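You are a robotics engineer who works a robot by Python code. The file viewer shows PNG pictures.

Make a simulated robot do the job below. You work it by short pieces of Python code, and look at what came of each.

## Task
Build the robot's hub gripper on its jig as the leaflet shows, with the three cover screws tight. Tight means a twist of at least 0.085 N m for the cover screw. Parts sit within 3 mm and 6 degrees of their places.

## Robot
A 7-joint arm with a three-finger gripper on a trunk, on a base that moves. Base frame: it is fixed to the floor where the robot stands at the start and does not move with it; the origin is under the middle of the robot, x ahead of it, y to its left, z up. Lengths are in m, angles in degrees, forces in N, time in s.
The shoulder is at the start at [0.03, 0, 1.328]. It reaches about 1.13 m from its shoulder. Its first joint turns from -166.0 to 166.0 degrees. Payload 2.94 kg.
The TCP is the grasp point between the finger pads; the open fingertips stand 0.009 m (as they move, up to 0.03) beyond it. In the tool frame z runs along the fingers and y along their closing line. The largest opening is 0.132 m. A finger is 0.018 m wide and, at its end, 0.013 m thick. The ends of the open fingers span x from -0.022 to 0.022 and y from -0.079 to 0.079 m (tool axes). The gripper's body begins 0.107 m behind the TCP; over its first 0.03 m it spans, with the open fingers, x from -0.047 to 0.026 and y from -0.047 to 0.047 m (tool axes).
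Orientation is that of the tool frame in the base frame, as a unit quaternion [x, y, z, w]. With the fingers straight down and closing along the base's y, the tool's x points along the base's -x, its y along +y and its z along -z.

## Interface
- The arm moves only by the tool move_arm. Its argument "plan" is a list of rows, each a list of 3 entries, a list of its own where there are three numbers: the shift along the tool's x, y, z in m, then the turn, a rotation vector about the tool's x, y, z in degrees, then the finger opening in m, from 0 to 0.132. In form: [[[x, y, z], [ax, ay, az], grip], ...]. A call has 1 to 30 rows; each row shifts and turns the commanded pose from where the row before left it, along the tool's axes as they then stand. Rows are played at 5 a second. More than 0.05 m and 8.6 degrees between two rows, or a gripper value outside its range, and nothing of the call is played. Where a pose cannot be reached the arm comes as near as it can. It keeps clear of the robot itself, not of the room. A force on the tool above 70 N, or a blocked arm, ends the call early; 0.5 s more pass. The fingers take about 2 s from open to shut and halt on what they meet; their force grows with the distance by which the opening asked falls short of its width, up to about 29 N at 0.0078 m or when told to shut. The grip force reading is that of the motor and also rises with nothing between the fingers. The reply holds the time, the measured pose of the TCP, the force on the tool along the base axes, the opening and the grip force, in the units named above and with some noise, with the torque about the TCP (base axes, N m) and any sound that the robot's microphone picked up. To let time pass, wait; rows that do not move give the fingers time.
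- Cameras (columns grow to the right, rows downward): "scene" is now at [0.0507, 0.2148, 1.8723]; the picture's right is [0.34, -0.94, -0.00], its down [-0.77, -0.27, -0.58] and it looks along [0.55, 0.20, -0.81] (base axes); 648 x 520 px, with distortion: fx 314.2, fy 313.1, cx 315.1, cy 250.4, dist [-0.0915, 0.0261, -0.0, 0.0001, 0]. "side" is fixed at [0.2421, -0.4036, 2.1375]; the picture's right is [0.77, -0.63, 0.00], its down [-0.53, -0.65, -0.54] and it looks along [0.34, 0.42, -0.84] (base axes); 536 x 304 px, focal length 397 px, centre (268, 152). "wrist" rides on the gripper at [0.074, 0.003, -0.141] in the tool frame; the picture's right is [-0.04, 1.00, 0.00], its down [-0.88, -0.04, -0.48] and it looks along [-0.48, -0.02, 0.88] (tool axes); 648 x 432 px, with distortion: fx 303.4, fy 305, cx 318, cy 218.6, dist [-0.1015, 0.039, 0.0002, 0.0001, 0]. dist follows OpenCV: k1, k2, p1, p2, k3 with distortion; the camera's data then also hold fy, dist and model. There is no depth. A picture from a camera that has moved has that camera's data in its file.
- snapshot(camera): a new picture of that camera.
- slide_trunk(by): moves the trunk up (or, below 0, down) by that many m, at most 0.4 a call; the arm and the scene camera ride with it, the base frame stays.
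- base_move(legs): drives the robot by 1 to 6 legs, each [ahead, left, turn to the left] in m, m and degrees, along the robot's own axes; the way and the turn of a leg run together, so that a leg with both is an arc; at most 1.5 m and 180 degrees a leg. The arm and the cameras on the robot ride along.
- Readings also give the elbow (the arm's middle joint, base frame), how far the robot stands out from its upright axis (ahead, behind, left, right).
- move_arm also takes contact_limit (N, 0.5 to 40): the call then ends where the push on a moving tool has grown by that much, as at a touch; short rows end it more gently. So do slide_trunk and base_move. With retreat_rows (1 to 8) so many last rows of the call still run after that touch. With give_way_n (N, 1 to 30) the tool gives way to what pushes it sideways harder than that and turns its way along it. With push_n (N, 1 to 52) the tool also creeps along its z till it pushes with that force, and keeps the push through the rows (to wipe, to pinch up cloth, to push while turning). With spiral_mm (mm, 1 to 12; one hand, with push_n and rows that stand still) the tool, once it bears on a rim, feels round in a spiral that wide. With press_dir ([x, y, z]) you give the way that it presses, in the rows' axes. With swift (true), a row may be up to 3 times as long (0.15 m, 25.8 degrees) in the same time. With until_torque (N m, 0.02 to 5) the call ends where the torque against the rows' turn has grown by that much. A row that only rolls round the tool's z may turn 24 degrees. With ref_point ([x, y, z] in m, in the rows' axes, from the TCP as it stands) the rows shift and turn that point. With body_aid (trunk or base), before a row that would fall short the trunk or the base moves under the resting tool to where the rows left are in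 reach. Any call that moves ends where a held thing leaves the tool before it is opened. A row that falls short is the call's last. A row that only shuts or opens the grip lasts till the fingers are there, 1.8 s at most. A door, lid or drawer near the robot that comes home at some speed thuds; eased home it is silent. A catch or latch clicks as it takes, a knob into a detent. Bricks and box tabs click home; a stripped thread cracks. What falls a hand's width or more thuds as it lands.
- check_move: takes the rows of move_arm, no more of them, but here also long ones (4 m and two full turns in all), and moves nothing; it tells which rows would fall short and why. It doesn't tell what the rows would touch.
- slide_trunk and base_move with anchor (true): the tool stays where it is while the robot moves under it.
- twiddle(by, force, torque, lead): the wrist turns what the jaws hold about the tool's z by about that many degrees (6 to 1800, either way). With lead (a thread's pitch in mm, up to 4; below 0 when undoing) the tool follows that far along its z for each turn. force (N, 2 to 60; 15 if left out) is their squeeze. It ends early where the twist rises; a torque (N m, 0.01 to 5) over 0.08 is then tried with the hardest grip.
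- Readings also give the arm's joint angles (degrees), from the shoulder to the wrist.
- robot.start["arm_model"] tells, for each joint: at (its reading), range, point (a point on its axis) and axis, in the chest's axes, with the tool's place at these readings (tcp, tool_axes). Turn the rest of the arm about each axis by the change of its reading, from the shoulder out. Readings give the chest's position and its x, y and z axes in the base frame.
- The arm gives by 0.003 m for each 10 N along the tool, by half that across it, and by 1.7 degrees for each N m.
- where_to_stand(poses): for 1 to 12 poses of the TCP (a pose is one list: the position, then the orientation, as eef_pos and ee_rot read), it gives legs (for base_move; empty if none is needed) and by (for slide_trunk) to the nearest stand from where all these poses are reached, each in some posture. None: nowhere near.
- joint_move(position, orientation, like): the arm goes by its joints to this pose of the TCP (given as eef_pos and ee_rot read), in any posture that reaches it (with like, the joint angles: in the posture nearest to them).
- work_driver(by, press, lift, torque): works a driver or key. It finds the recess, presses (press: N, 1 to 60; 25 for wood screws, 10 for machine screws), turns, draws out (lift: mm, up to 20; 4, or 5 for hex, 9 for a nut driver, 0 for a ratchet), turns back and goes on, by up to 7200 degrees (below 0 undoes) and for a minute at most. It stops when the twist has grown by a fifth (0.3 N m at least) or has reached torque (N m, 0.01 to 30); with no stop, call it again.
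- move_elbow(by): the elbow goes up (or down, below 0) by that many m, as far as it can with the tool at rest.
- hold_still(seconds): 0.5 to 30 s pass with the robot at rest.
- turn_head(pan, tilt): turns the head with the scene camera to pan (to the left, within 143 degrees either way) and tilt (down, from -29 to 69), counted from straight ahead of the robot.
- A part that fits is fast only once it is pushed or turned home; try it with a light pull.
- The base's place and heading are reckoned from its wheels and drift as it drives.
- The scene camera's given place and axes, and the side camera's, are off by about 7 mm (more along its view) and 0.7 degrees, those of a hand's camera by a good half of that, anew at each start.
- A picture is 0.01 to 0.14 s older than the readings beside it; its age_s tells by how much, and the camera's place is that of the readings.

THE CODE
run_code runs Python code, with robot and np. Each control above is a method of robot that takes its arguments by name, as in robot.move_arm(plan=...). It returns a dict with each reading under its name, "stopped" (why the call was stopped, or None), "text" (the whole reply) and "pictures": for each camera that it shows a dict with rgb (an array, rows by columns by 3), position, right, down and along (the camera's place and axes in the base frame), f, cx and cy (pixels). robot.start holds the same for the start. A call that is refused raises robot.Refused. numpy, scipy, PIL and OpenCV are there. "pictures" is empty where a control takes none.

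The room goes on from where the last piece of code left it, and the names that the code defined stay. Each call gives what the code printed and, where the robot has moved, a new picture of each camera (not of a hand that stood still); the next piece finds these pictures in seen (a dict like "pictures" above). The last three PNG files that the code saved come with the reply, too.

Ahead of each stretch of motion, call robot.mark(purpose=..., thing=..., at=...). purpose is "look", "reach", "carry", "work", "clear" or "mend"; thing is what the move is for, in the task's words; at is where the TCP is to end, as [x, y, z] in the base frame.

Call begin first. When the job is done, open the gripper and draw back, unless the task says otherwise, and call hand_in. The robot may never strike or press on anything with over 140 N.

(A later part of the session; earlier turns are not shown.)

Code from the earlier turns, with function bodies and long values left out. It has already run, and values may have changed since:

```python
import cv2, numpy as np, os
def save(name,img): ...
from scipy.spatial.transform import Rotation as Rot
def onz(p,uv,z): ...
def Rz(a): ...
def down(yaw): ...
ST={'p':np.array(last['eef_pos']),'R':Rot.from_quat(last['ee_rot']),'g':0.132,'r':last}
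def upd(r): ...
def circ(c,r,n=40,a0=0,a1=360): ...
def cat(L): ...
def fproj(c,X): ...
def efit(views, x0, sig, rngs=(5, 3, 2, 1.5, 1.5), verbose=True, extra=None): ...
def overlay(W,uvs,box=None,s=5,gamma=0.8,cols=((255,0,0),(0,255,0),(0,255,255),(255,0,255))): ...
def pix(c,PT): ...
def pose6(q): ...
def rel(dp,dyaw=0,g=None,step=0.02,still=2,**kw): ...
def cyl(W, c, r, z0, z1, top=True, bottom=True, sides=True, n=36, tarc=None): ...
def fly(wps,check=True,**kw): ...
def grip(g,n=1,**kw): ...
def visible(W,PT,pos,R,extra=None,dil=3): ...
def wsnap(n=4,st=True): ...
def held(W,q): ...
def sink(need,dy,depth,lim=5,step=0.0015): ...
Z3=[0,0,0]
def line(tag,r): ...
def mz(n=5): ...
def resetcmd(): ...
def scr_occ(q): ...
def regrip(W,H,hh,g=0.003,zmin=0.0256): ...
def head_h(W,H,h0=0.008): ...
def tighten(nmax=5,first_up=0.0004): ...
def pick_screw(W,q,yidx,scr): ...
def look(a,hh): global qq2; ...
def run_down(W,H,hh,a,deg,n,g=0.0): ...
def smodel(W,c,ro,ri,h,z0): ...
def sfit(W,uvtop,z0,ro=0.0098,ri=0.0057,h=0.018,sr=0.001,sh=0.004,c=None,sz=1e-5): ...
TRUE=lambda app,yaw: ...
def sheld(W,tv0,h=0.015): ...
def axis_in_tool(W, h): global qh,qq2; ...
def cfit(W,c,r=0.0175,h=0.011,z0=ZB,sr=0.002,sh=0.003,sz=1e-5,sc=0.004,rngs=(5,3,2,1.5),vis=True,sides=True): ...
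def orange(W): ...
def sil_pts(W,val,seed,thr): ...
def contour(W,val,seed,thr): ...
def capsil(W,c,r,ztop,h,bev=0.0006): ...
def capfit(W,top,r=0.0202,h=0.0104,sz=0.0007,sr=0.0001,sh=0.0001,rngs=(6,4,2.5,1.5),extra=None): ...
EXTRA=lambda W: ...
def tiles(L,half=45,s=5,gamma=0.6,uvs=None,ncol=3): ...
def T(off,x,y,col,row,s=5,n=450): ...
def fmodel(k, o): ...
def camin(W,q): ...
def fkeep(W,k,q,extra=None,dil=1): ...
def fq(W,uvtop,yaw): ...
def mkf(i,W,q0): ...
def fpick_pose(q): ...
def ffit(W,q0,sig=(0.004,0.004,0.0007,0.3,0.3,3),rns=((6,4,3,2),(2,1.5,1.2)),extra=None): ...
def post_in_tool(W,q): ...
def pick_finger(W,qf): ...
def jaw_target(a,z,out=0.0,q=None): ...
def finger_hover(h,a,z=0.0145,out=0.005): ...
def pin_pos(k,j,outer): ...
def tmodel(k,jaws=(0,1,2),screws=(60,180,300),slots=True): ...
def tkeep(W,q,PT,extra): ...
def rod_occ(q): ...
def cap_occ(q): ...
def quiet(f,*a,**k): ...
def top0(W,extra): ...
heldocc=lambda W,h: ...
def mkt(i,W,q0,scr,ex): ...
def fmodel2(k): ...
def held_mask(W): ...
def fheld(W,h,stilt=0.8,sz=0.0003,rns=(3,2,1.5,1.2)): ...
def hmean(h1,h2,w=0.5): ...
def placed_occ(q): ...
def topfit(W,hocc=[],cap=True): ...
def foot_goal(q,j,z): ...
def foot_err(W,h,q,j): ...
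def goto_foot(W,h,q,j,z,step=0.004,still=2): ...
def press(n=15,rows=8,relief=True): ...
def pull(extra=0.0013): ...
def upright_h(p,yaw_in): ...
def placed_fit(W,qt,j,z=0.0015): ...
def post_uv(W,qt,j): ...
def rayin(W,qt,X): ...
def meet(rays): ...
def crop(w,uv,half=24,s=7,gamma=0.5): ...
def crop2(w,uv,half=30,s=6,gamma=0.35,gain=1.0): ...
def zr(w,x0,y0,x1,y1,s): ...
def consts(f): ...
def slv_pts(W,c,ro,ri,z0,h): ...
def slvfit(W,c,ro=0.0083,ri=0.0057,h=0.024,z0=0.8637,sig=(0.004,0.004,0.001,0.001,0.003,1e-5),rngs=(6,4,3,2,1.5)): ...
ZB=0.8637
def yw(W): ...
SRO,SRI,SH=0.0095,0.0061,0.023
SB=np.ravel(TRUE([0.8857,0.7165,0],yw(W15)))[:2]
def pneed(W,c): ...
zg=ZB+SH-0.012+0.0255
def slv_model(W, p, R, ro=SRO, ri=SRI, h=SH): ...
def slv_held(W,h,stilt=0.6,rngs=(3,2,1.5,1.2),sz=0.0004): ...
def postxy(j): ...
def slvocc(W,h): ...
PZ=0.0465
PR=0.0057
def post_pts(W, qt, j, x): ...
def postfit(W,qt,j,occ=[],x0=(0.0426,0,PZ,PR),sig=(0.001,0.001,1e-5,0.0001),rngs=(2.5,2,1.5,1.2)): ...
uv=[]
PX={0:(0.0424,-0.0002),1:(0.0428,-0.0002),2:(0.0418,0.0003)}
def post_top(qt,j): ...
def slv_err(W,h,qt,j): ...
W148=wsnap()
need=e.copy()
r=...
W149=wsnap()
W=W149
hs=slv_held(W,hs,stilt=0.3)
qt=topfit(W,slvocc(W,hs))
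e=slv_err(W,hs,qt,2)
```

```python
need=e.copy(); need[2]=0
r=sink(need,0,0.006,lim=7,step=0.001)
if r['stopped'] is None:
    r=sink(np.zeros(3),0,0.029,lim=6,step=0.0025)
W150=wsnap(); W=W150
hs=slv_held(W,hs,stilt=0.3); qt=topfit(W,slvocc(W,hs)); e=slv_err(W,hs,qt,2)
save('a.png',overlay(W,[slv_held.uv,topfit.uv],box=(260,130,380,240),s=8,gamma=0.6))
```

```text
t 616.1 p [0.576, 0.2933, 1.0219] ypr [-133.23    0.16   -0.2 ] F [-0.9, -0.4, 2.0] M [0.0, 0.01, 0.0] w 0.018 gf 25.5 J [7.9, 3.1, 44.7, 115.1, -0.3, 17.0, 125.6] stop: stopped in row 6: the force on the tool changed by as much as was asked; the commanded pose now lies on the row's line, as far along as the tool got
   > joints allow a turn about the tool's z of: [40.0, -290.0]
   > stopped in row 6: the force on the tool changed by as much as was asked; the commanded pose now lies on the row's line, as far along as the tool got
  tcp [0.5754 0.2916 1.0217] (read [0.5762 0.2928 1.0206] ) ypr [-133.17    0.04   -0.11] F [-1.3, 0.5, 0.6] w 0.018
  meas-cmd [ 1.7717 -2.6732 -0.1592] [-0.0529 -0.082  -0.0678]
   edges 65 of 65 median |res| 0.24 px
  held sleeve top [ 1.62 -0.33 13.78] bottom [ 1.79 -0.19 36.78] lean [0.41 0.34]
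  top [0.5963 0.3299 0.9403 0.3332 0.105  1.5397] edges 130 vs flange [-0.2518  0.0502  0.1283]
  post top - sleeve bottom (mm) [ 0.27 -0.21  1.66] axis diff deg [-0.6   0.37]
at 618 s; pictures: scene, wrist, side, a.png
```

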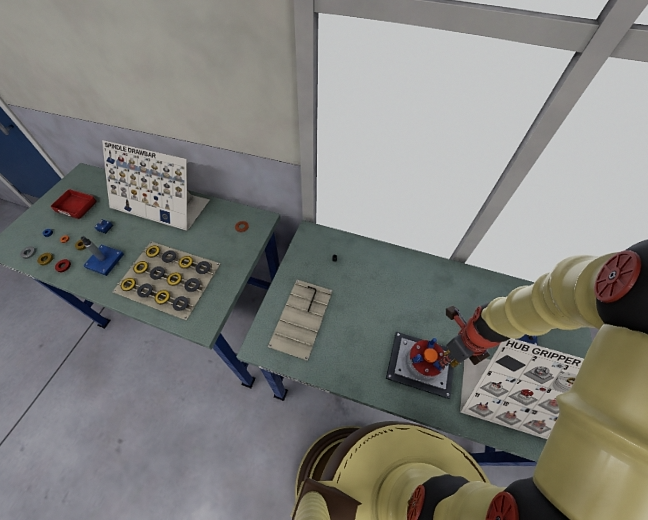

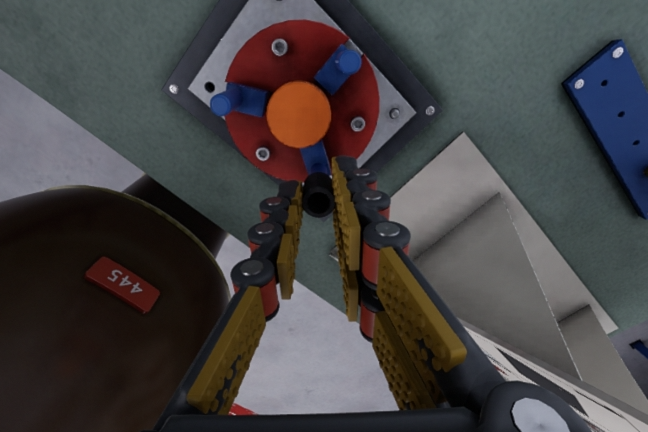

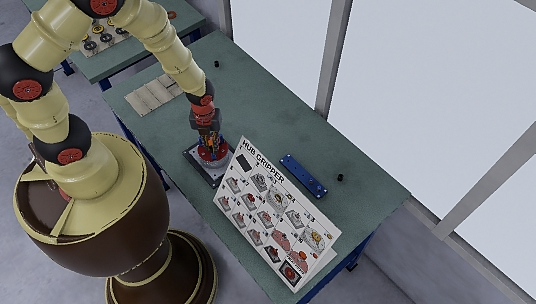

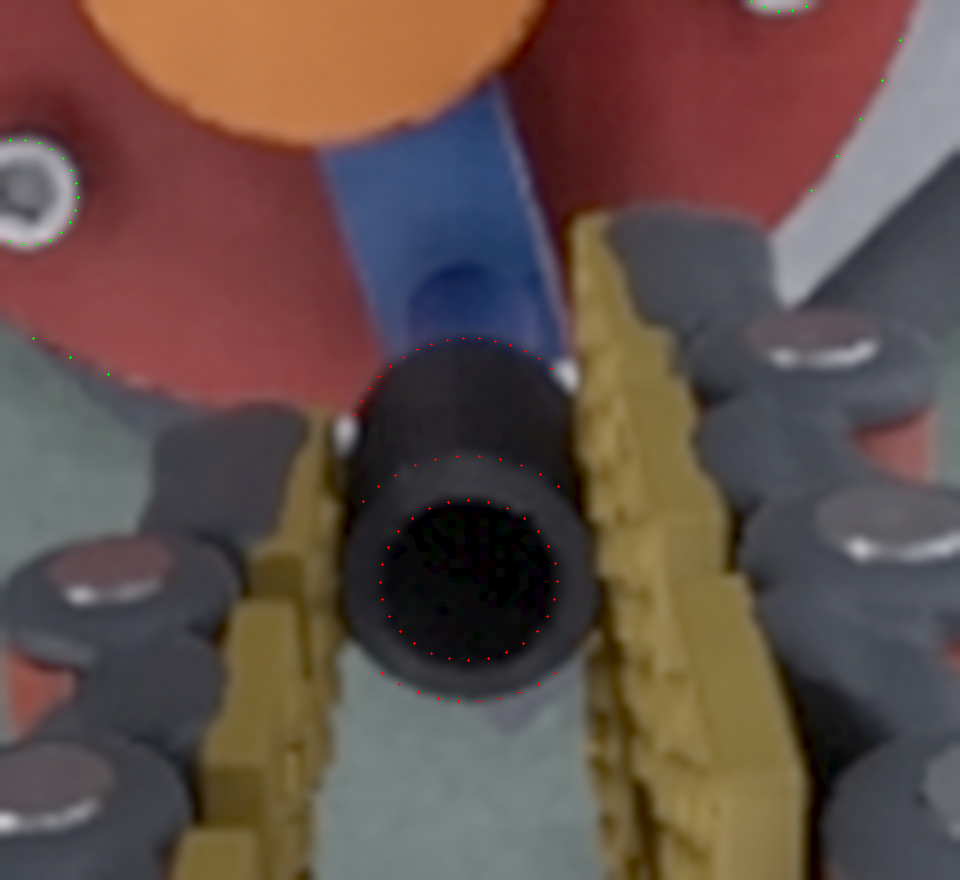

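```python
robot.mark(purpose='work',thing='sleeve',at=[0.576,0.293,0.989])
r=robot.move_arm(plan=[[Z3,Z3,0.008]]*3,push_n=12,spiral_mm=2.5)
upd(r); line('spiral',r); print(r['text'])
resetcmd()
W151=wsnap(); W=W151
hs=slv_held(W,hs,stilt=0.3); qt=topfit(W,slvocc(W,hs)); e=slv_err(W,hs,qt,2)
save('a.png',overlay(W,[slv_held.uv,topfit.uv],box=(260,130,380,240),s=8,gamma=0.6))
```

```text
spiral t 623.6 p [0.5756, 0.292, 0.9903] yaw -133.2 F [-1.7, 1.1, 2.6] M [0.01, 0.05, -0.03] w 0.018 gf 25.3 stopped in row 3: it sank and bears again, or is held from two sides; the commanded pose is now the measured one 
time_s: 623.6
eef_pos: [0.5756, 0.292, 0.9903]
ee_rot: [0.918, 0.397, 0.0, -0.006]
force: [-1.7, 1.1, 2.6]
mean force: [-1.14, -0.41, 5.4]
moment: [0.01, 0.05, -0.03]
width: 0.018
gripper_force: 25.3
joint angles: [8.5, 6.7, 46.9, 112.9, 2.2, 13.7, 122.5]
elbow: [0.4369, 0.3125, 1.6515]
joints allow a turn about the tool's z of: [50.0, -290.0]
the tool went since the first touch: [-0.0001, -0.0011, -0.0306]
trunk travel left (down, up): [-0.395, 0.145]
robot x, y, heading: [0.1784, 0.34, -0.1]
stands out: [0.473, 0.291, 0.299, 0.27]
chest position: [0.1829, 0.3442, 1.3301]
chest axes: [[1.0, 0.0004, -0.0031], [-0.0004, 1.0, -0.0004], [0.0031, 0.0004, 1.0]]
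head pan, tilt: [19.7, 54.1]
stopped in row 3: it sank and bears again, or is held from two sides; the commanded pose is now the measured one
  tcp [0.5754 0.2901 0.9895] (read [0.5756 0.2921 0.9903] ) ypr [-133.17    0.23    0.63] F [-2.2, 1.1, 1.8] w 0.018
  meas-cmd [-0.1875 -1.889  -0.8465] [ 0.0019 -0.0406  0.0533]
   edges 59 of 65 median |res| 0.24 px
  held sleeve top [ 1.79 -0.32 13.69] bottom [ 1.92 -0.2  36.69] lean [0.33 0.32]
  top [0.5966 0.3295 0.939  0.3215 0.0073 1.5227] edges 128 vs flange [-0.2402 -0.2269  0.2553]
  post top - sleeve bottom (mm) [ 0.47  0.32 32.49] axis diff deg [-0.23 -0.34]
at 624 s; pictures: scene, wrist, side, a.png
```

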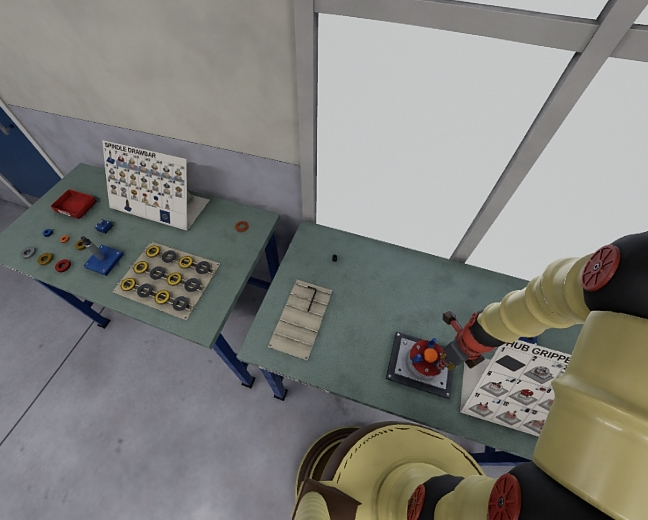

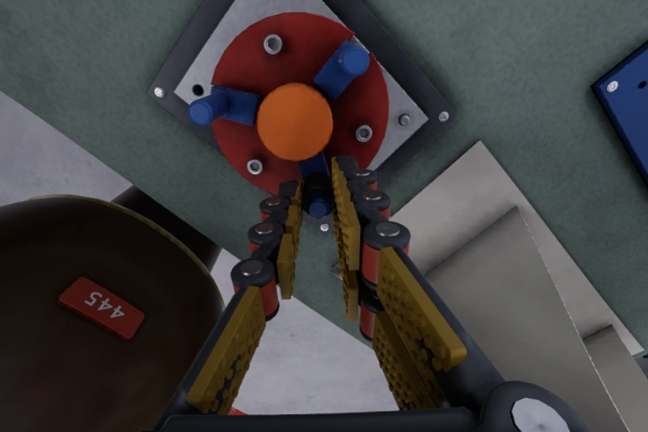

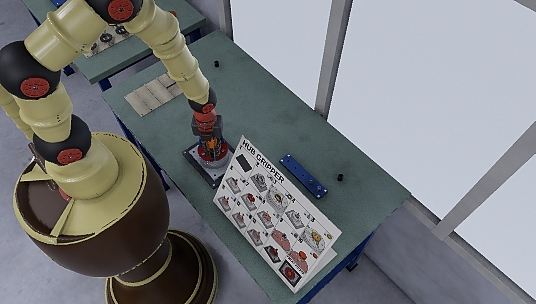

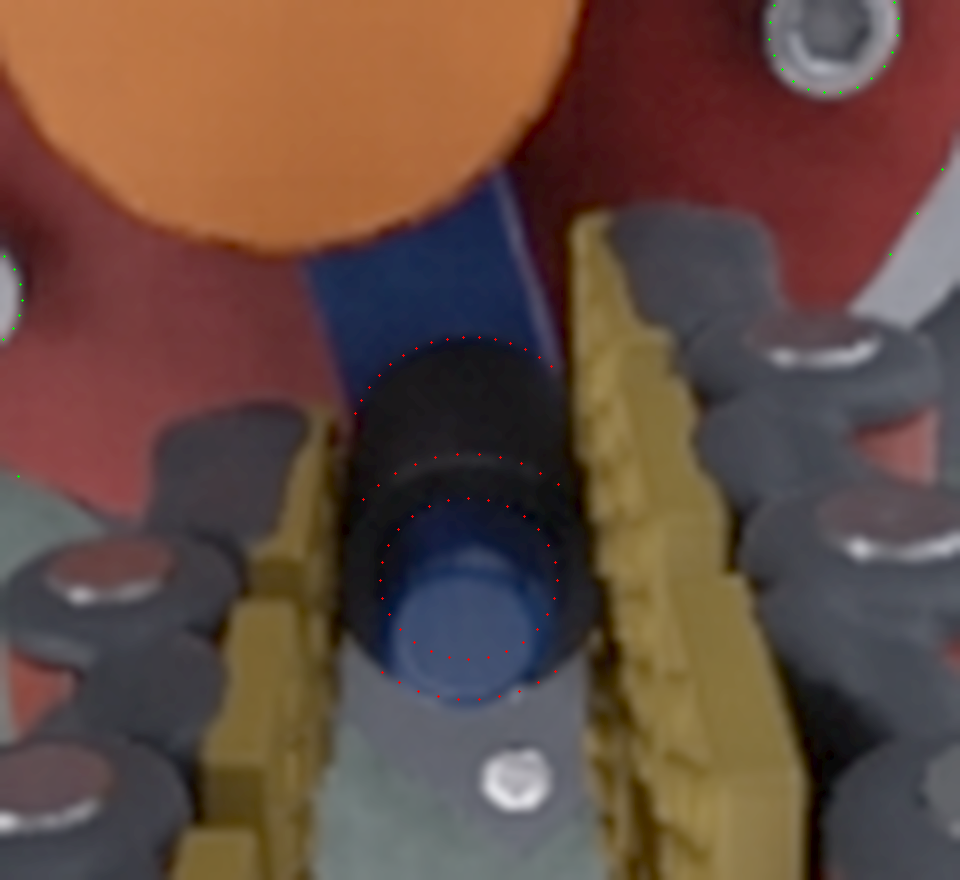

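```python
r=press(15)
W152=wsnap(); W=W152
hs=slv_held(W,hs,stilt=0.3); qt=topfit(W,slvocc(W,hs)); e=slv_err(W,hs,qt,2)
ok=pull(); print('holds',ok)
```

```text
press t 625.9 p [0.5755, 0.2919, 0.9902] yaw -133.2 F [-1.4, 0.2, 14.7] M [0.06, 0.1, -0.02] w 0.018 gf 25.0 None 
['mean force: [-1.82, 0.51, 15.08]']
  tcp [0.5754 0.29   0.9894] (read [0.5755 0.292  0.9902] ) ypr [-133.17    0.14    0.67] F [-0.5, 0.2, 15.7] w 0.018
  meas-cmd [-0.2473 -1.9911 -0.8733] [ 0.0422 -0.1381  0.0542]
   edges 59 of 65 median |res| 0.32 px
  held sleeve top [ 1.82 -0.59 13.55] bottom [ 1.94 -0.39 36.55] lean [0.3  0.48]
  top [ 0.5966  0.3295  0.9391  0.328  -0.0076  1.5225] edges 128 vs flange [-0.2405 -0.228   0.3498]
  post top - sleeve bottom (mm) [ 0.63  0.24 32.49] axis diff deg [-0.42 -0.24]
pull t 627.3 p [0.5757, 0.2926, 0.9914] yaw -133.2 F [-0.2, 0.1, -0.4] M [0.03, -0.01, 0.0] w 0.018 gf 25.0 None 
  mean [-0.09, 0.15, 0.38] rose 1.2 mm []
holds False
at 627 s; pictures: scene, wrist, side
```

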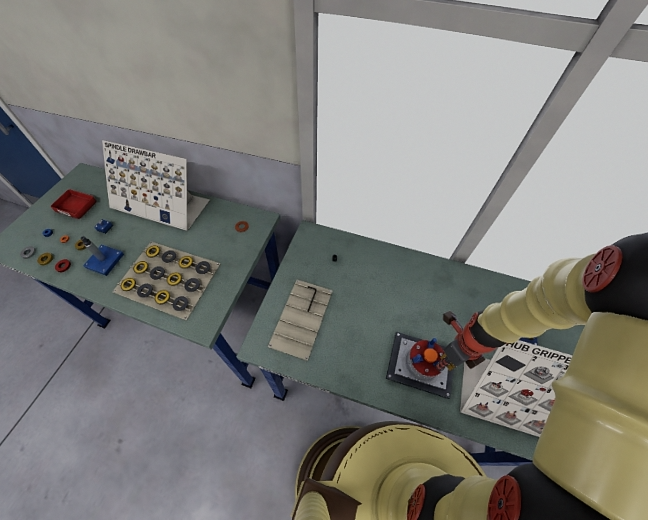

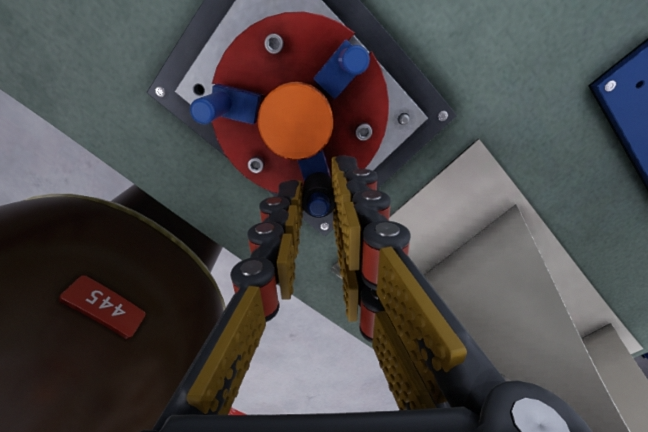

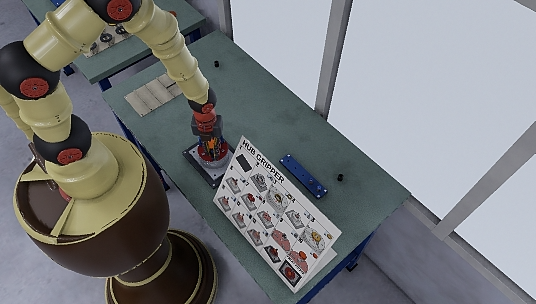

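```python
r=press(26,rows=9)
W153=wsnap(); W=W153
hs=slv_held(W,hs,stilt=0.3); qt=topfit(W,slvocc(W,hs)); e=slv_err(W,hs,qt,2)
save('a.png',overlay(W,[slv_held.uv[:1]],box=(260,130,380,240),s=8,gamma=0.5))
```

```text
press t 629.3 p [0.5753, 0.2928, 0.9909] yaw -133.2 F [-3.3, 0.7, 24.2] M [0.03, 0.09, 0.02] w 0.018 gf 25.5 None 
['mean force: [-3.04, 0.08, 22.64]']
  tcp [0.5766 0.2898 0.9896] (read [0.5752 0.2928 0.9909] ) ypr [-133.17    0.2     0.57] F [-2.8, 0.2, 24.4] w 0.018
  meas-cmd [ 1.0013 -2.239  -0.7258] [-0.0592 -0.0767  0.0535]
   edges 59 of 65 median |res| 0.22 px
  held sleeve top [ 1.88 -0.26 13.51] bottom [ 2.   -0.11 36.51] lean [0.28 0.4 ]
  top [0.5981 0.3293 0.9393 0.3099 0.0323 1.5076] edges 128 vs flange [-0.1402 -0.1077  0.2546]
  post top - sleeve bottom (mm) [ 0.66  0.48 32.49] axis diff deg [-0.32 -0.2 ]
at 630 s; pictures: scene, wrist, side, a.png
```

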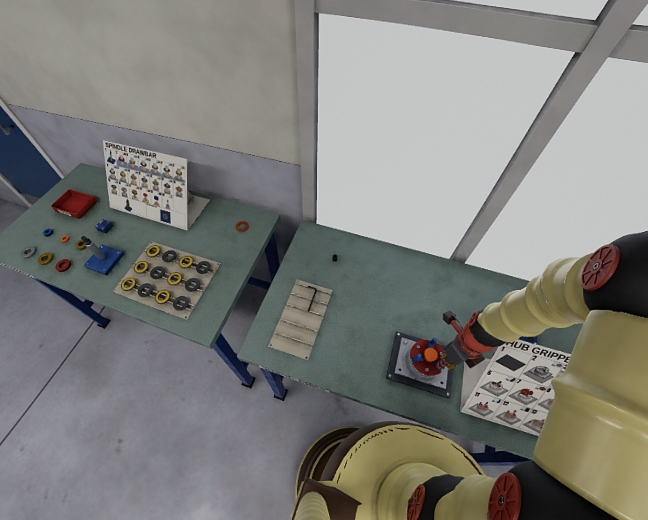

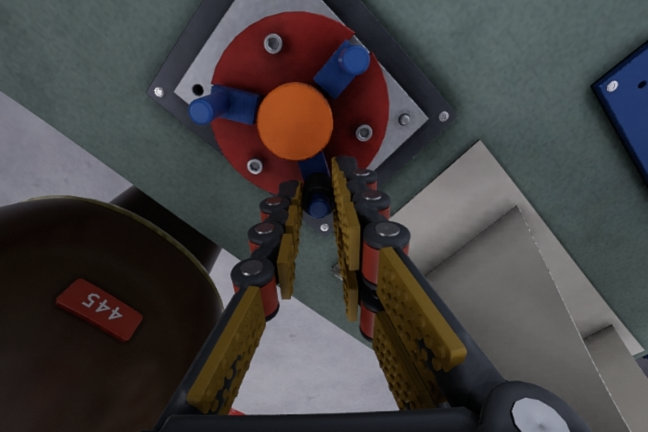

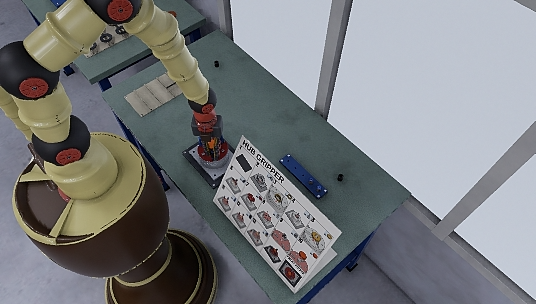

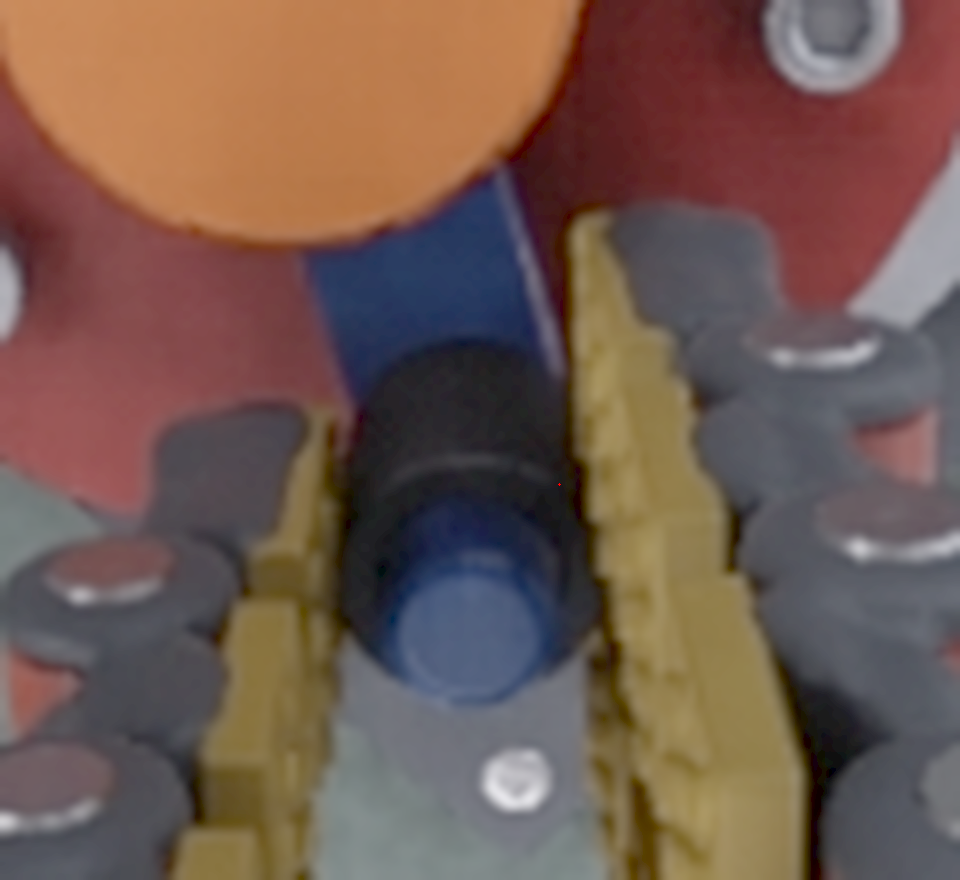

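```python
ok=pull(0.0008); print('holds',ok)
```

```text
pull t 630.7 p [0.5748, 0.2927, 0.9924] yaw -133.2 F [-0.2, 0.1, -0.4] M [0.0, 0.0, -0.02] w 0.018 gf 25.2 None 
  mean [0.12, 0.34, -0.36] rose 1.5 mm []
holds False
at 631 s; pictures: scene, wrist, side
```

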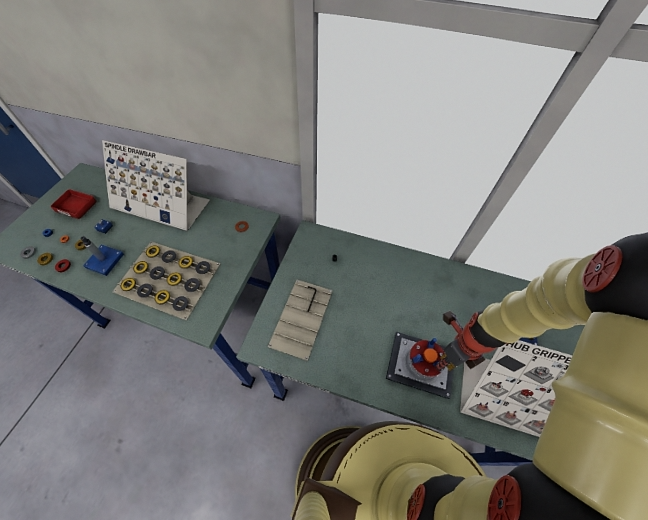

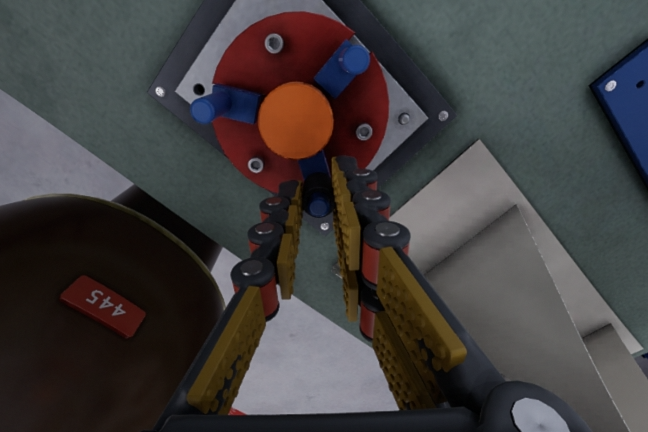

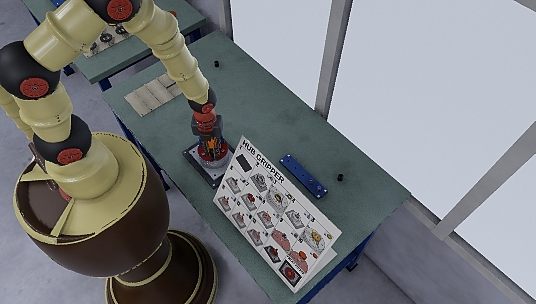

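```python
robot.mark(purpose='carry',thing='sleeve',at=[0.5755,0.292,0.990])
r=rel([0,0,-0.0019],0,step=0.002,still=1)
p=np.array(ST['p'])
robot.mark(purpose='clear',thing='sleeve',at=list(p+[0,0,0.045]))
r=grip(0.029)
SLEEVED=[2]
robot.mark(purpose='reach',thing='sleeve',at=[SB[0],SB[1],0.9002])
r=fly([(p+[0,0,0.052],ST['R'],0.030),(np.array([0.73,0.50,1.04]),down(-75),0.036),(np.r_[SB,0.97],down(-14),0.036),(np.r_[SB,0.926],down(-14),0.036)],rad=0.02)
W154=wsnap(); W=W154
def slv_find(W,c,half=22):
    uv=np.ravel(fproj(W,np.r_[c[:2],ZB+SH][None])); u,v=int(uv[0]),int(uv[1])
    g=W['rgb'].astype(float).mean(2); sub=cv2.GaussianBlur(g[v-half:v+half+1,u-half:u+half+1],(0,0),1.0)
    m=sub<sub.min()+7
    nl,lab,st,cen=cv2.connectedComponentsWithStats(m.astype(np.uint8)); i=1+np.argmax(st[1:,4])
    c=np.ravel(onz(W,cen[i]+[u-half,v-half],ZB+SH))
    x=slvfit(W,c,ro=SRO,ri=0.0062,h=SH,sig=(0.003,0.003,0.0002,0.0002,0.001,0.001),rngs=(4,3,2,1.5))
    u,v=np.ravel(fproj(W,np.r_[x[:2],ZB+0.012][None])).astype(int)
    save('a.png',overlay(W,[slvfit.uv],box=(u-50,v-50,u+50,v+50),s=6,gamma=0.6))
    return x
x=slv_find(W,SB+W['tR'].apply([0.0024,-0.0004,0])[:2]); print(pneed(W,x))
```

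```text
t 631.2 p [0.5752, 0.2913, 0.9898] ypr [-133.23    0.27    0.63] F [-0.8, -0.4, 2.4] M [-0.03, 0.0, 0.01] w 0.018 gf 25.5 J [8.7, 6.6, 47.0, 113.0, 2.4, 13.5, 122.2] stop: None
   > joints allow a turn about the tool's z of: [50.0, -290.0]
t 632.2 p [0.5754, 0.2915, 0.9894] ypr [-133.23    0.23    0.53] F [-0.3, -1.3, -0.2] M [0.0, 0.03, 0.04] w 0.0285 gf 0.0 J [8.6, 6.7, 47.0, 113.0, 2.1, 13.5, 122.6] stop: None
   > mean force: [-0.2, 0.13, 0.74]
   > joints allow a turn about the tool's z of: [50.0, -290.0]
23 rows
t 637.7 p [0.8799, 0.7174, 0.9254] ypr [-14.36   0.27  -0.31] F [1.1, 0.0, -0.3] M [0.01, -0.01, -0.01] w 0.0361 gf 0.0 J [-29.1, 60.0, 20.6, 50.2, -0.1, 49.2, 43.4] stop: None
   > mean force: [0.14, 0.04, -0.01]
   > joints allow a turn about the tool's z of: [130.0, -210.0]
  tcp [0.8807 0.7174 0.9252] (read [0.8799 0.7174 0.9253] ) ypr [-14.27   0.4   -0.29] F [0.6, -0.6, -0.3] w 0.0361
  meas-cmd [-2.6778  0.2408 -0.3181] [-0.3916  0.3546 -0.2707]
   edges 98 of 98 median |res| 0.18 px
  sleeve [879.18 720.01   9.45   6.17  22.89 863.62]
[0.001  0.0024 0.    ]
at 638 s; pictures: scene, wrist, side, a.png
```

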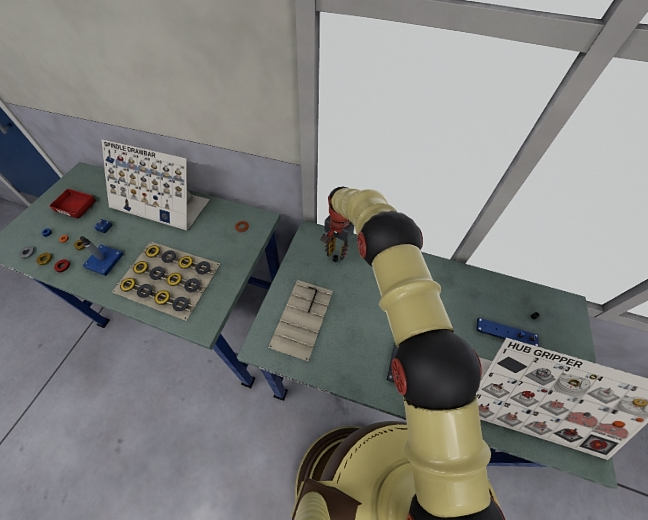

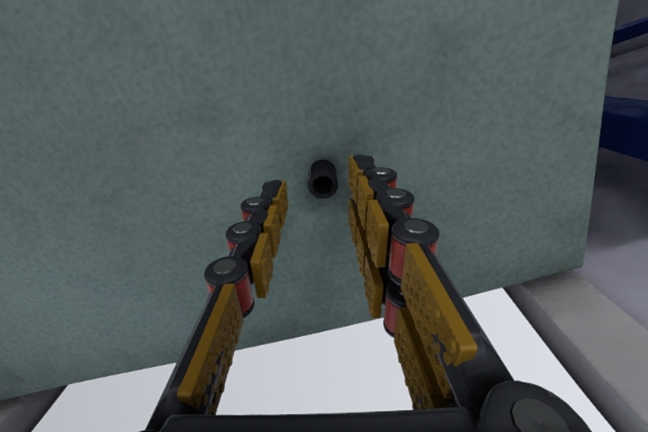

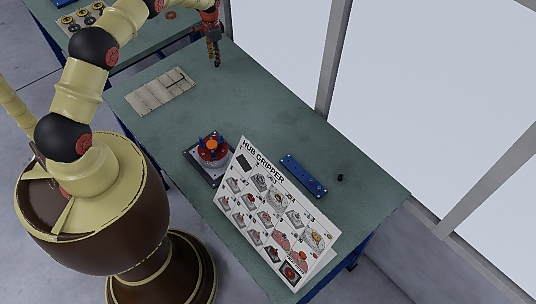

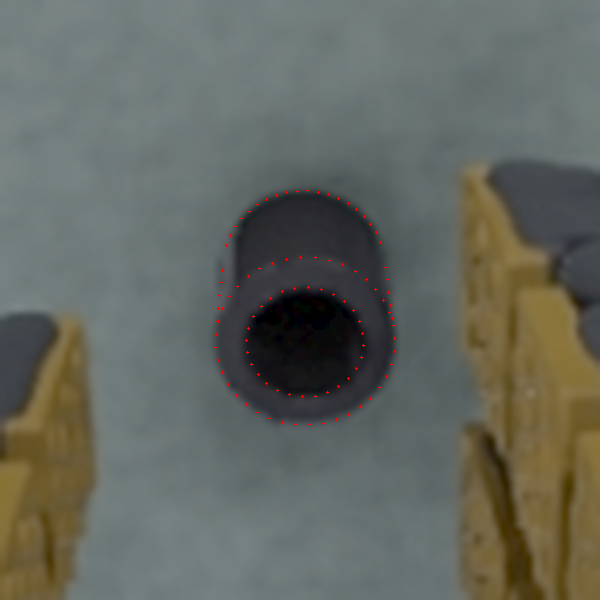

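```python
def slv_down(W,x):
    need=pneed(W,x); dz=zg-W['tp'][2]
    p=np.array(ST['p'])
    r=fly([(p+need+[0,0,-0.010],ST['R'],0.034),(p+need+[0,0,dz+0.0003],ST['R'],0.032)],rad=0.004)
    W=wsnap()
    x=slvfit(W,x,ro=SRO,ri=0.0062,h=SH,sig=(0.002,0.002,0.0002,0.0002,0.001,0.001),rngs=(4,3,2,1.5))
    need=pneed(W,x); print('need',need*1000,'z',W['tp'][2]-zg)
    return W,x,need
def slv_grip(W,need):
    if np.linalg.norm(need)>0.0012: rel(need*0.9,0,g=0.028,still=1)
    r=grip(0.008,2)
    W=wsnap()
    h0=held(W,np.r_[(W['tp']+W['tR'].apply([0.0020,-0.0003,0.0134]))[:2],ZB+SH,0,0,0])
    hs=slv_held(W,h0,stilt=0.3)
    save('a.png',overlay(W,[slv_held.uv],box=(270,145,370,245),s=8,gamma=0.5))
    return W,hs
W155,x,need=slv_down(W,x)
if np.linalg.norm(need)<0.004:
    W156,hs=slv_grip(W155,need); W=W156
```

```text
5 rows
t 639.6 p [0.8831, 0.7193, 0.8993] ypr [-14.01   0.04  -0.34] F [-0.4, 0.3, -0.6] M [0.01, -0.01, 0.0] w 0.0322 gf 0.0 J [-29.2, 63.0, 20.2, 48.2, -0.2, 48.3, 43.4] stop: None
   > mean force: [-0.33, 0.16, 0.04]
   > joints allow a turn about the tool's z of: [130.0, -210.0]
  tcp [0.882  0.7199 0.902 ] (read [0.883  0.7193 0.8995] ) ypr [-13.97   0.21  -0.21] F [0.3, 1.1, 0.0] w 0.0322
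  meas-cmd [-2.5267  0.2055  1.1785] [-0.3148  0.1667  0.0309]
   edges 98 of 98 median |res| 0.23 px
  sleeve [879.24 719.73   9.63   6.15  23.04 863.85]
need [-0.294  -0.4278  0.    ] z 0.0018203026960981195
t 641.5 p [0.8828, 0.7188, 0.8992] ypr [-13.89   0.17  -0.44] F [0.7, 0.0, 0.1] M [0.01, 0.0, -0.01] w 0.0181 gf 26.6 J [-29.2, 63.0, 20.2, 48.2, -0.2, 48.4, 43.4] stop: None
   > mean force: [-0.1, -0.2, 0.23]
   > joints allow a turn about the tool's z of: [130.0, -210.0]
  tcp [0.8818 0.7195 0.9018] (read [0.8828 0.7189 0.8992] ) ypr [-13.97   0.28  -0.28] F [0.4, -0.2, 0.6] w 0.0181
  meas-cmd [-2.6899 -0.2522  0.9197] [-0.3801  0.2336  0.0328]
   edges 64 of 67 median |res| 0.32 px
  held sleeve top [ 2.2  -0.41 14.97] bottom [ 2.21 -0.29 37.97] lean [0.04 0.31]
at 642 s; pictures: scene, wrist, side, a.png
```

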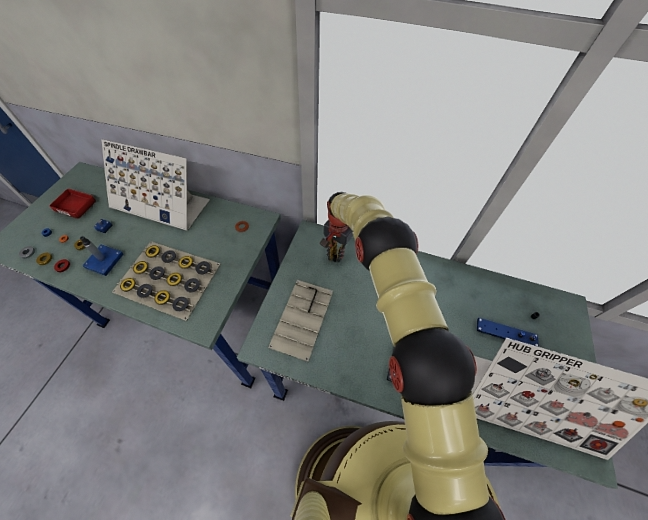

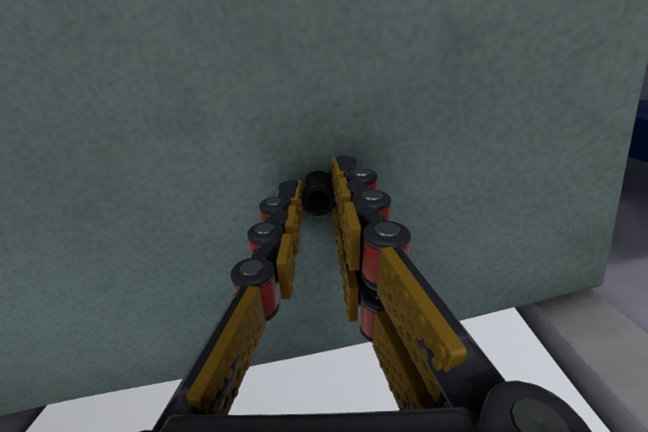

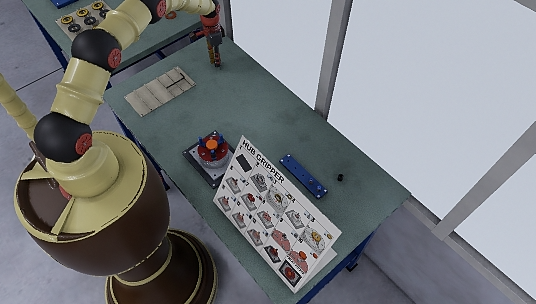

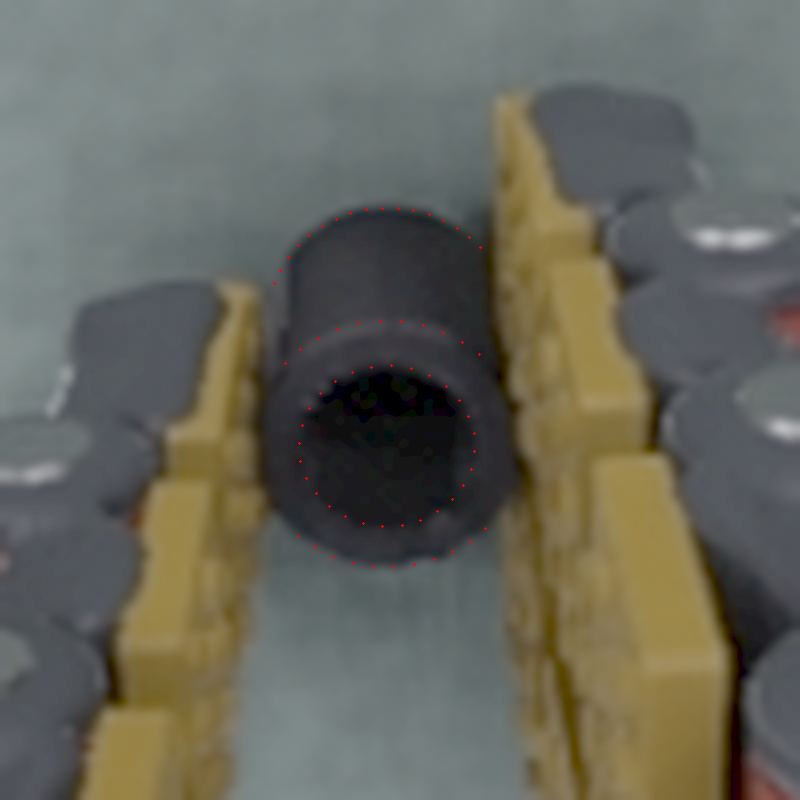

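```python
PZ=0.0453; PX={0:(0.0425,-0.0002),1:(0.0427,-0.0002),2:(0.0425,0.0002)}
P0=postxy(0); p=np.array(ST['p'])
robot.mark(purpose='carry',thing='sleeve',at=[P0[0],P0[1],0.991])
r=fly([(p+[0,0,0.05],ST['R'],0.008),(np.array([0.72,0.46,1.05]),down(-14),0.008),(np.r_[P0,1.058],down(-14),0.008),(np.r_[P0,1.045],down(-14),0.008)],rad=0.03)
W157=wsnap(); W=W157
hs=slv_held(W,hs,stilt=0.4)
qt=topfit(W,slvocc(W,hs)); uv=[]
for j in (0,1):
    xx=postfit(W,qt,j,slvocc(W,hs),x0=(0.0426,0,PZ,0.0058)); uv.append(postfit.uv)
e=slv_err(W,hs,qt,0)
save('a.png',overlay(W,[slv_held.uv,topfit.uv]+uv,box=(200,20,440,240),s=5,gamma=0.6))
```

```text
18 rows
t 646.7 p [0.6397, 0.3292, 1.0408] ypr [-14.01  -0.16   0.33] F [-1.0, 0.9, -0.1] M [-0.02, -0.05, 0.05] w 0.0181 gf 26.9 J [2.3, 6.1, 41.9, 107.8, 0.8, 23.7, 11.0] stop: None
   > mean force: [-0.19, -0.14, -0.25]
   > joints allow a turn about the tool's z of: [160.0, -180.0]
  tcp [0.6402 0.3291 1.0419] (read [0.6396 0.3294 1.0408] ) ypr [-13.93  -0.25   0.27] F [0.6, 0.7, -0.4] w 0.0181
  meas-cmd [0.7741 0.0022 1.4303] [-0.1097 -0.0146  0.105 ]
   edges 66 of 67 median |res| 0.20 px
  held sleeve top [ 2.39 -0.42 14.76] bottom [ 2.33 -0.35 37.76] lean [-0.15  0.19]
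  top [ 0.5927  0.3284  0.9395 -0.349   0.1817  1.5618] edges 137 vs flange [-0.1542 -0.0774 -0.2652]
   edges 24 of 24 median |res| 0.16 px
  post 0 [43.25 -0.4  45.3   5.85] sd [0.15 0.13 0.01 0.09]
   edges 49 of 50 median |res| 0.26 px
  post 1 [43.61 -0.08 45.3   6.13] sd [0.08 0.07 0.01 0.05]
  post top - sleeve bottom (mm) [ -2.71   0.17 -19.48] axis diff deg [-0.62 -0.77]
at 647 s; pictures: scene, wrist, side, a.png
```

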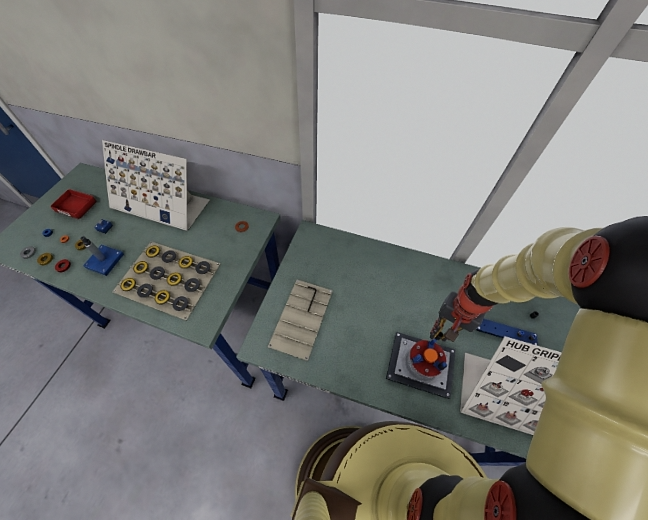

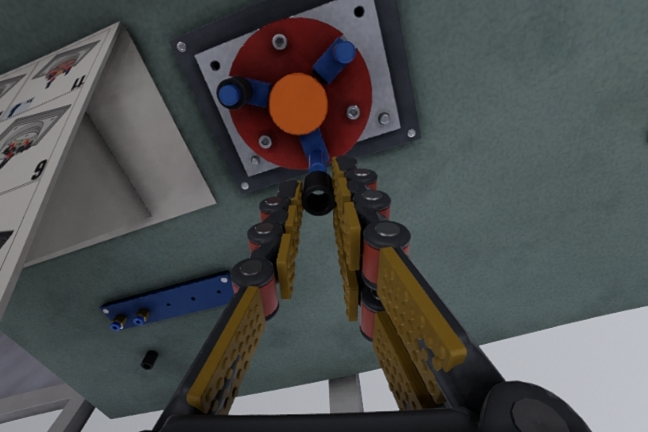

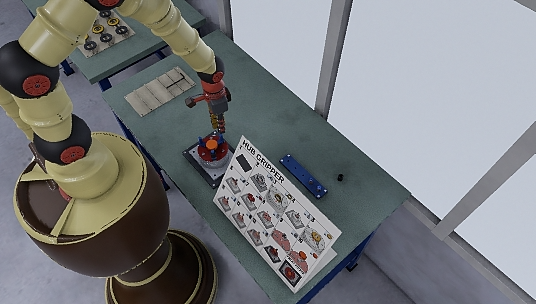

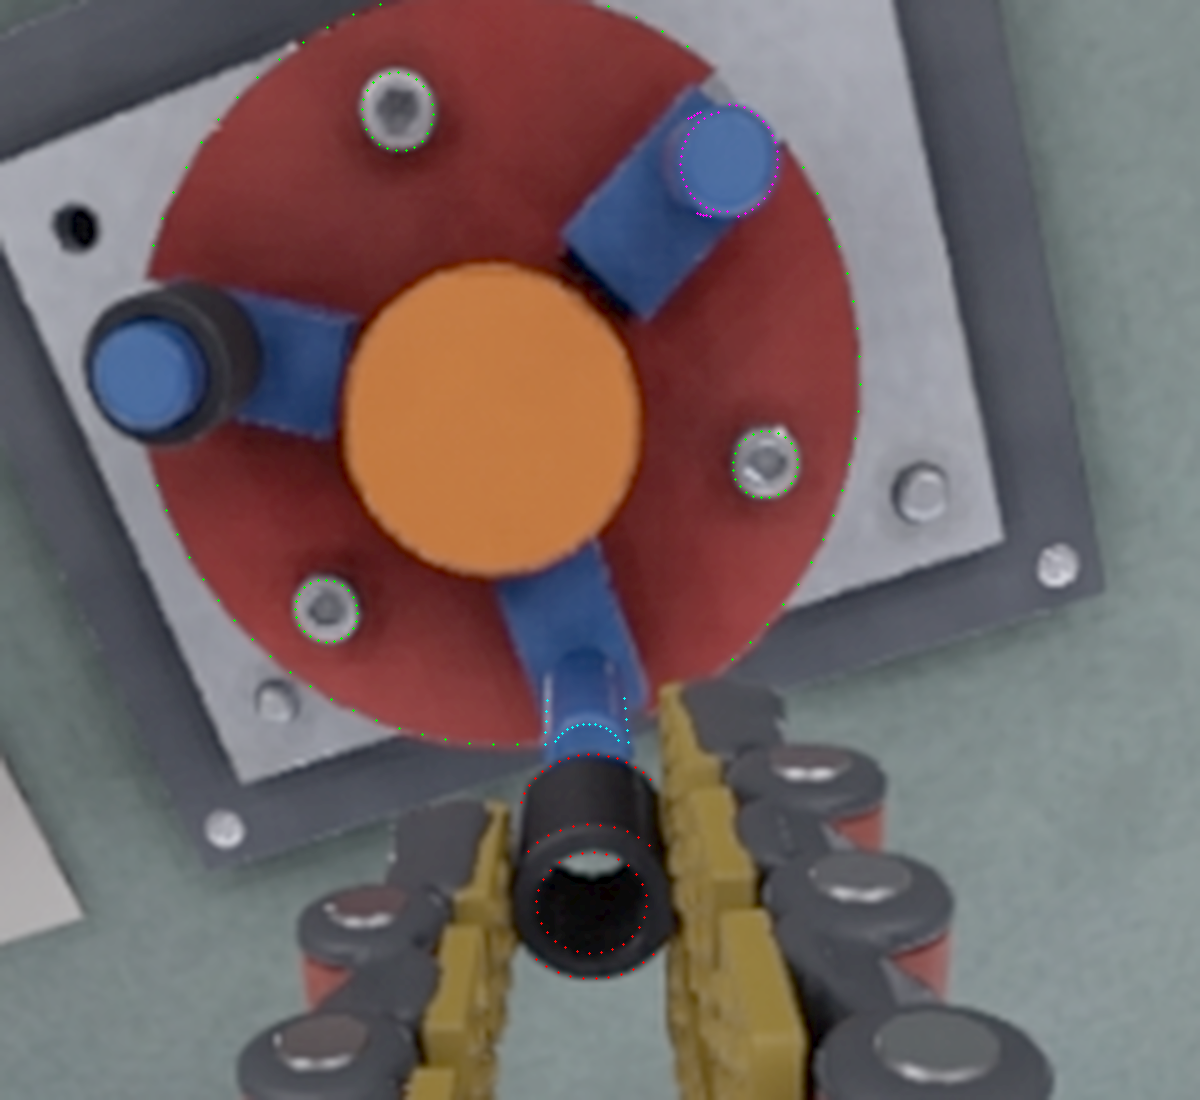

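```python
PX[0]=(0.0431,-0.00035)
def slv_place(W,hs,qt,j):
    e=slv_err(W,hs,qt,j)
    r=rel(e+[0,0,0.0032],0,step=0.006,still=2)
    W=wsnap(); hs=slv_held(W,hs,stilt=0.2); qt=topfit(W,slvocc(W,hs)); e=slv_err(W,hs,qt,j)
    need=e.copy(); need[2]=0
    if np.linalg.norm(need)>0.003: return W,hs,qt,'off'
    r=sink(need*0.8,0,-e[2]+0.005,lim=3.5,step=0.0012)
    if r['stopped'] is None:
        r=sink(np.zeros(3),0,0.031,lim=5,step=0.0025)
    W=wsnap(); hs=slv_held(W,hs,stilt=0.2); qt=topfit(W,slvocc(W,hs)); e=slv_err(W,hs,qt,j)
    return W,hs,qt,e
W158,hs,qt,e=slv_place(W,hs,qt,0); W=W158
save('a.png',overlay(W,[slv_held.uv,topfit.uv],box=(260,130,380,240),s=8,gamma=0.6))
```

```text
post top - sleeve bottom (mm) [ -2.1    0.03 -19.48] axis diff deg [-0.62 -0.77]
t 648.3 p [0.637, 0.3309, 1.026] ypr [-14.01  -0.16   0.33] F [0.7, 0.5, -0.4] M [-0.02, 0.04, 0.01] w 0.0181 gf 26.4 J [2.2, 7.4, 43.1, 107.4, 0.9, 21.7, 11.0] stop: None
   > mean force: [0.52, 0.24, -0.14]
   > joints allow a turn about the tool's z of: [160.0, -180.0]
  tcp [0.6379 0.3304 1.0252] (read [0.6371 0.3309 1.026 ] ) ypr [-13.97  -0.21   0.26] F [0.0, 0.0, -0.2] w 0.0181
  meas-cmd [0.5753 1.2547 0.9712] [-0.1177  0.0213  0.0575]
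   edges 67 of 67 median |res| 0.17 px
  held sleeve top [ 2.4  -0.42 14.69] bottom [ 2.35 -0.33 37.69] lean [-0.13  0.22]
  top [ 0.5931  0.3291  0.9388 -0.3582  0.184   1.5077] edges 132 vs flange [-0.1753 -0.1589 -0.1755]
  post top - sleeve bottom (mm) [ 0.61 -0.61 -3.52] axis diff deg [-0.58 -0.8 ]
t 651.0 p [0.6371, 0.3286, 1.0206] ypr [-14.14  -0.27   0.31] F [0.6, 0.0, 1.5] M [0.05, -0.05, -0.03] w 0.0181 gf 25.9 J [2.3, 7.9, 43.4, 107.2, 1.0, 21.1, 10.7] stop: stopped in row 9: the force on the tool changed by as much as was asked; the commanded pose now lies on the row's line, as far along as the tool got
   > joints allow a turn about the tool's z of: [160.0, -180.0]
   > stopped in row 9: the force on the tool changed by as much as was asked; the commanded pose now lies on the row's line, as far along as the tool got
  tcp [0.6367 0.3296 1.0209] (read [0.6369 0.3285 1.0206] ) ypr [-14.    -0.18   0.27] F [0.8, -0.1, 2.3] w 0.0181
  meas-cmd [-1.2101  0.916   0.3359] [-0.1059  0.0544  0.028 ]
   edges 66 of 66 median |res| 0.27 px
  held sleeve top [ 2.37 -0.43 14.62] bottom [ 2.34 -0.34 37.62] lean [-0.07  0.22]
  top [ 0.5918  0.3293  0.9395 -0.3186  0.2325  1.4471] edges 130 vs flange [-0.0042 -0.0728 -0.1768]
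  post top - sleeve bottom (mm) [0.64 0.27 1.36] axis diff deg [-0.53 -0.79]
at 652 s; pictures: scene, wrist, side, a.png
```

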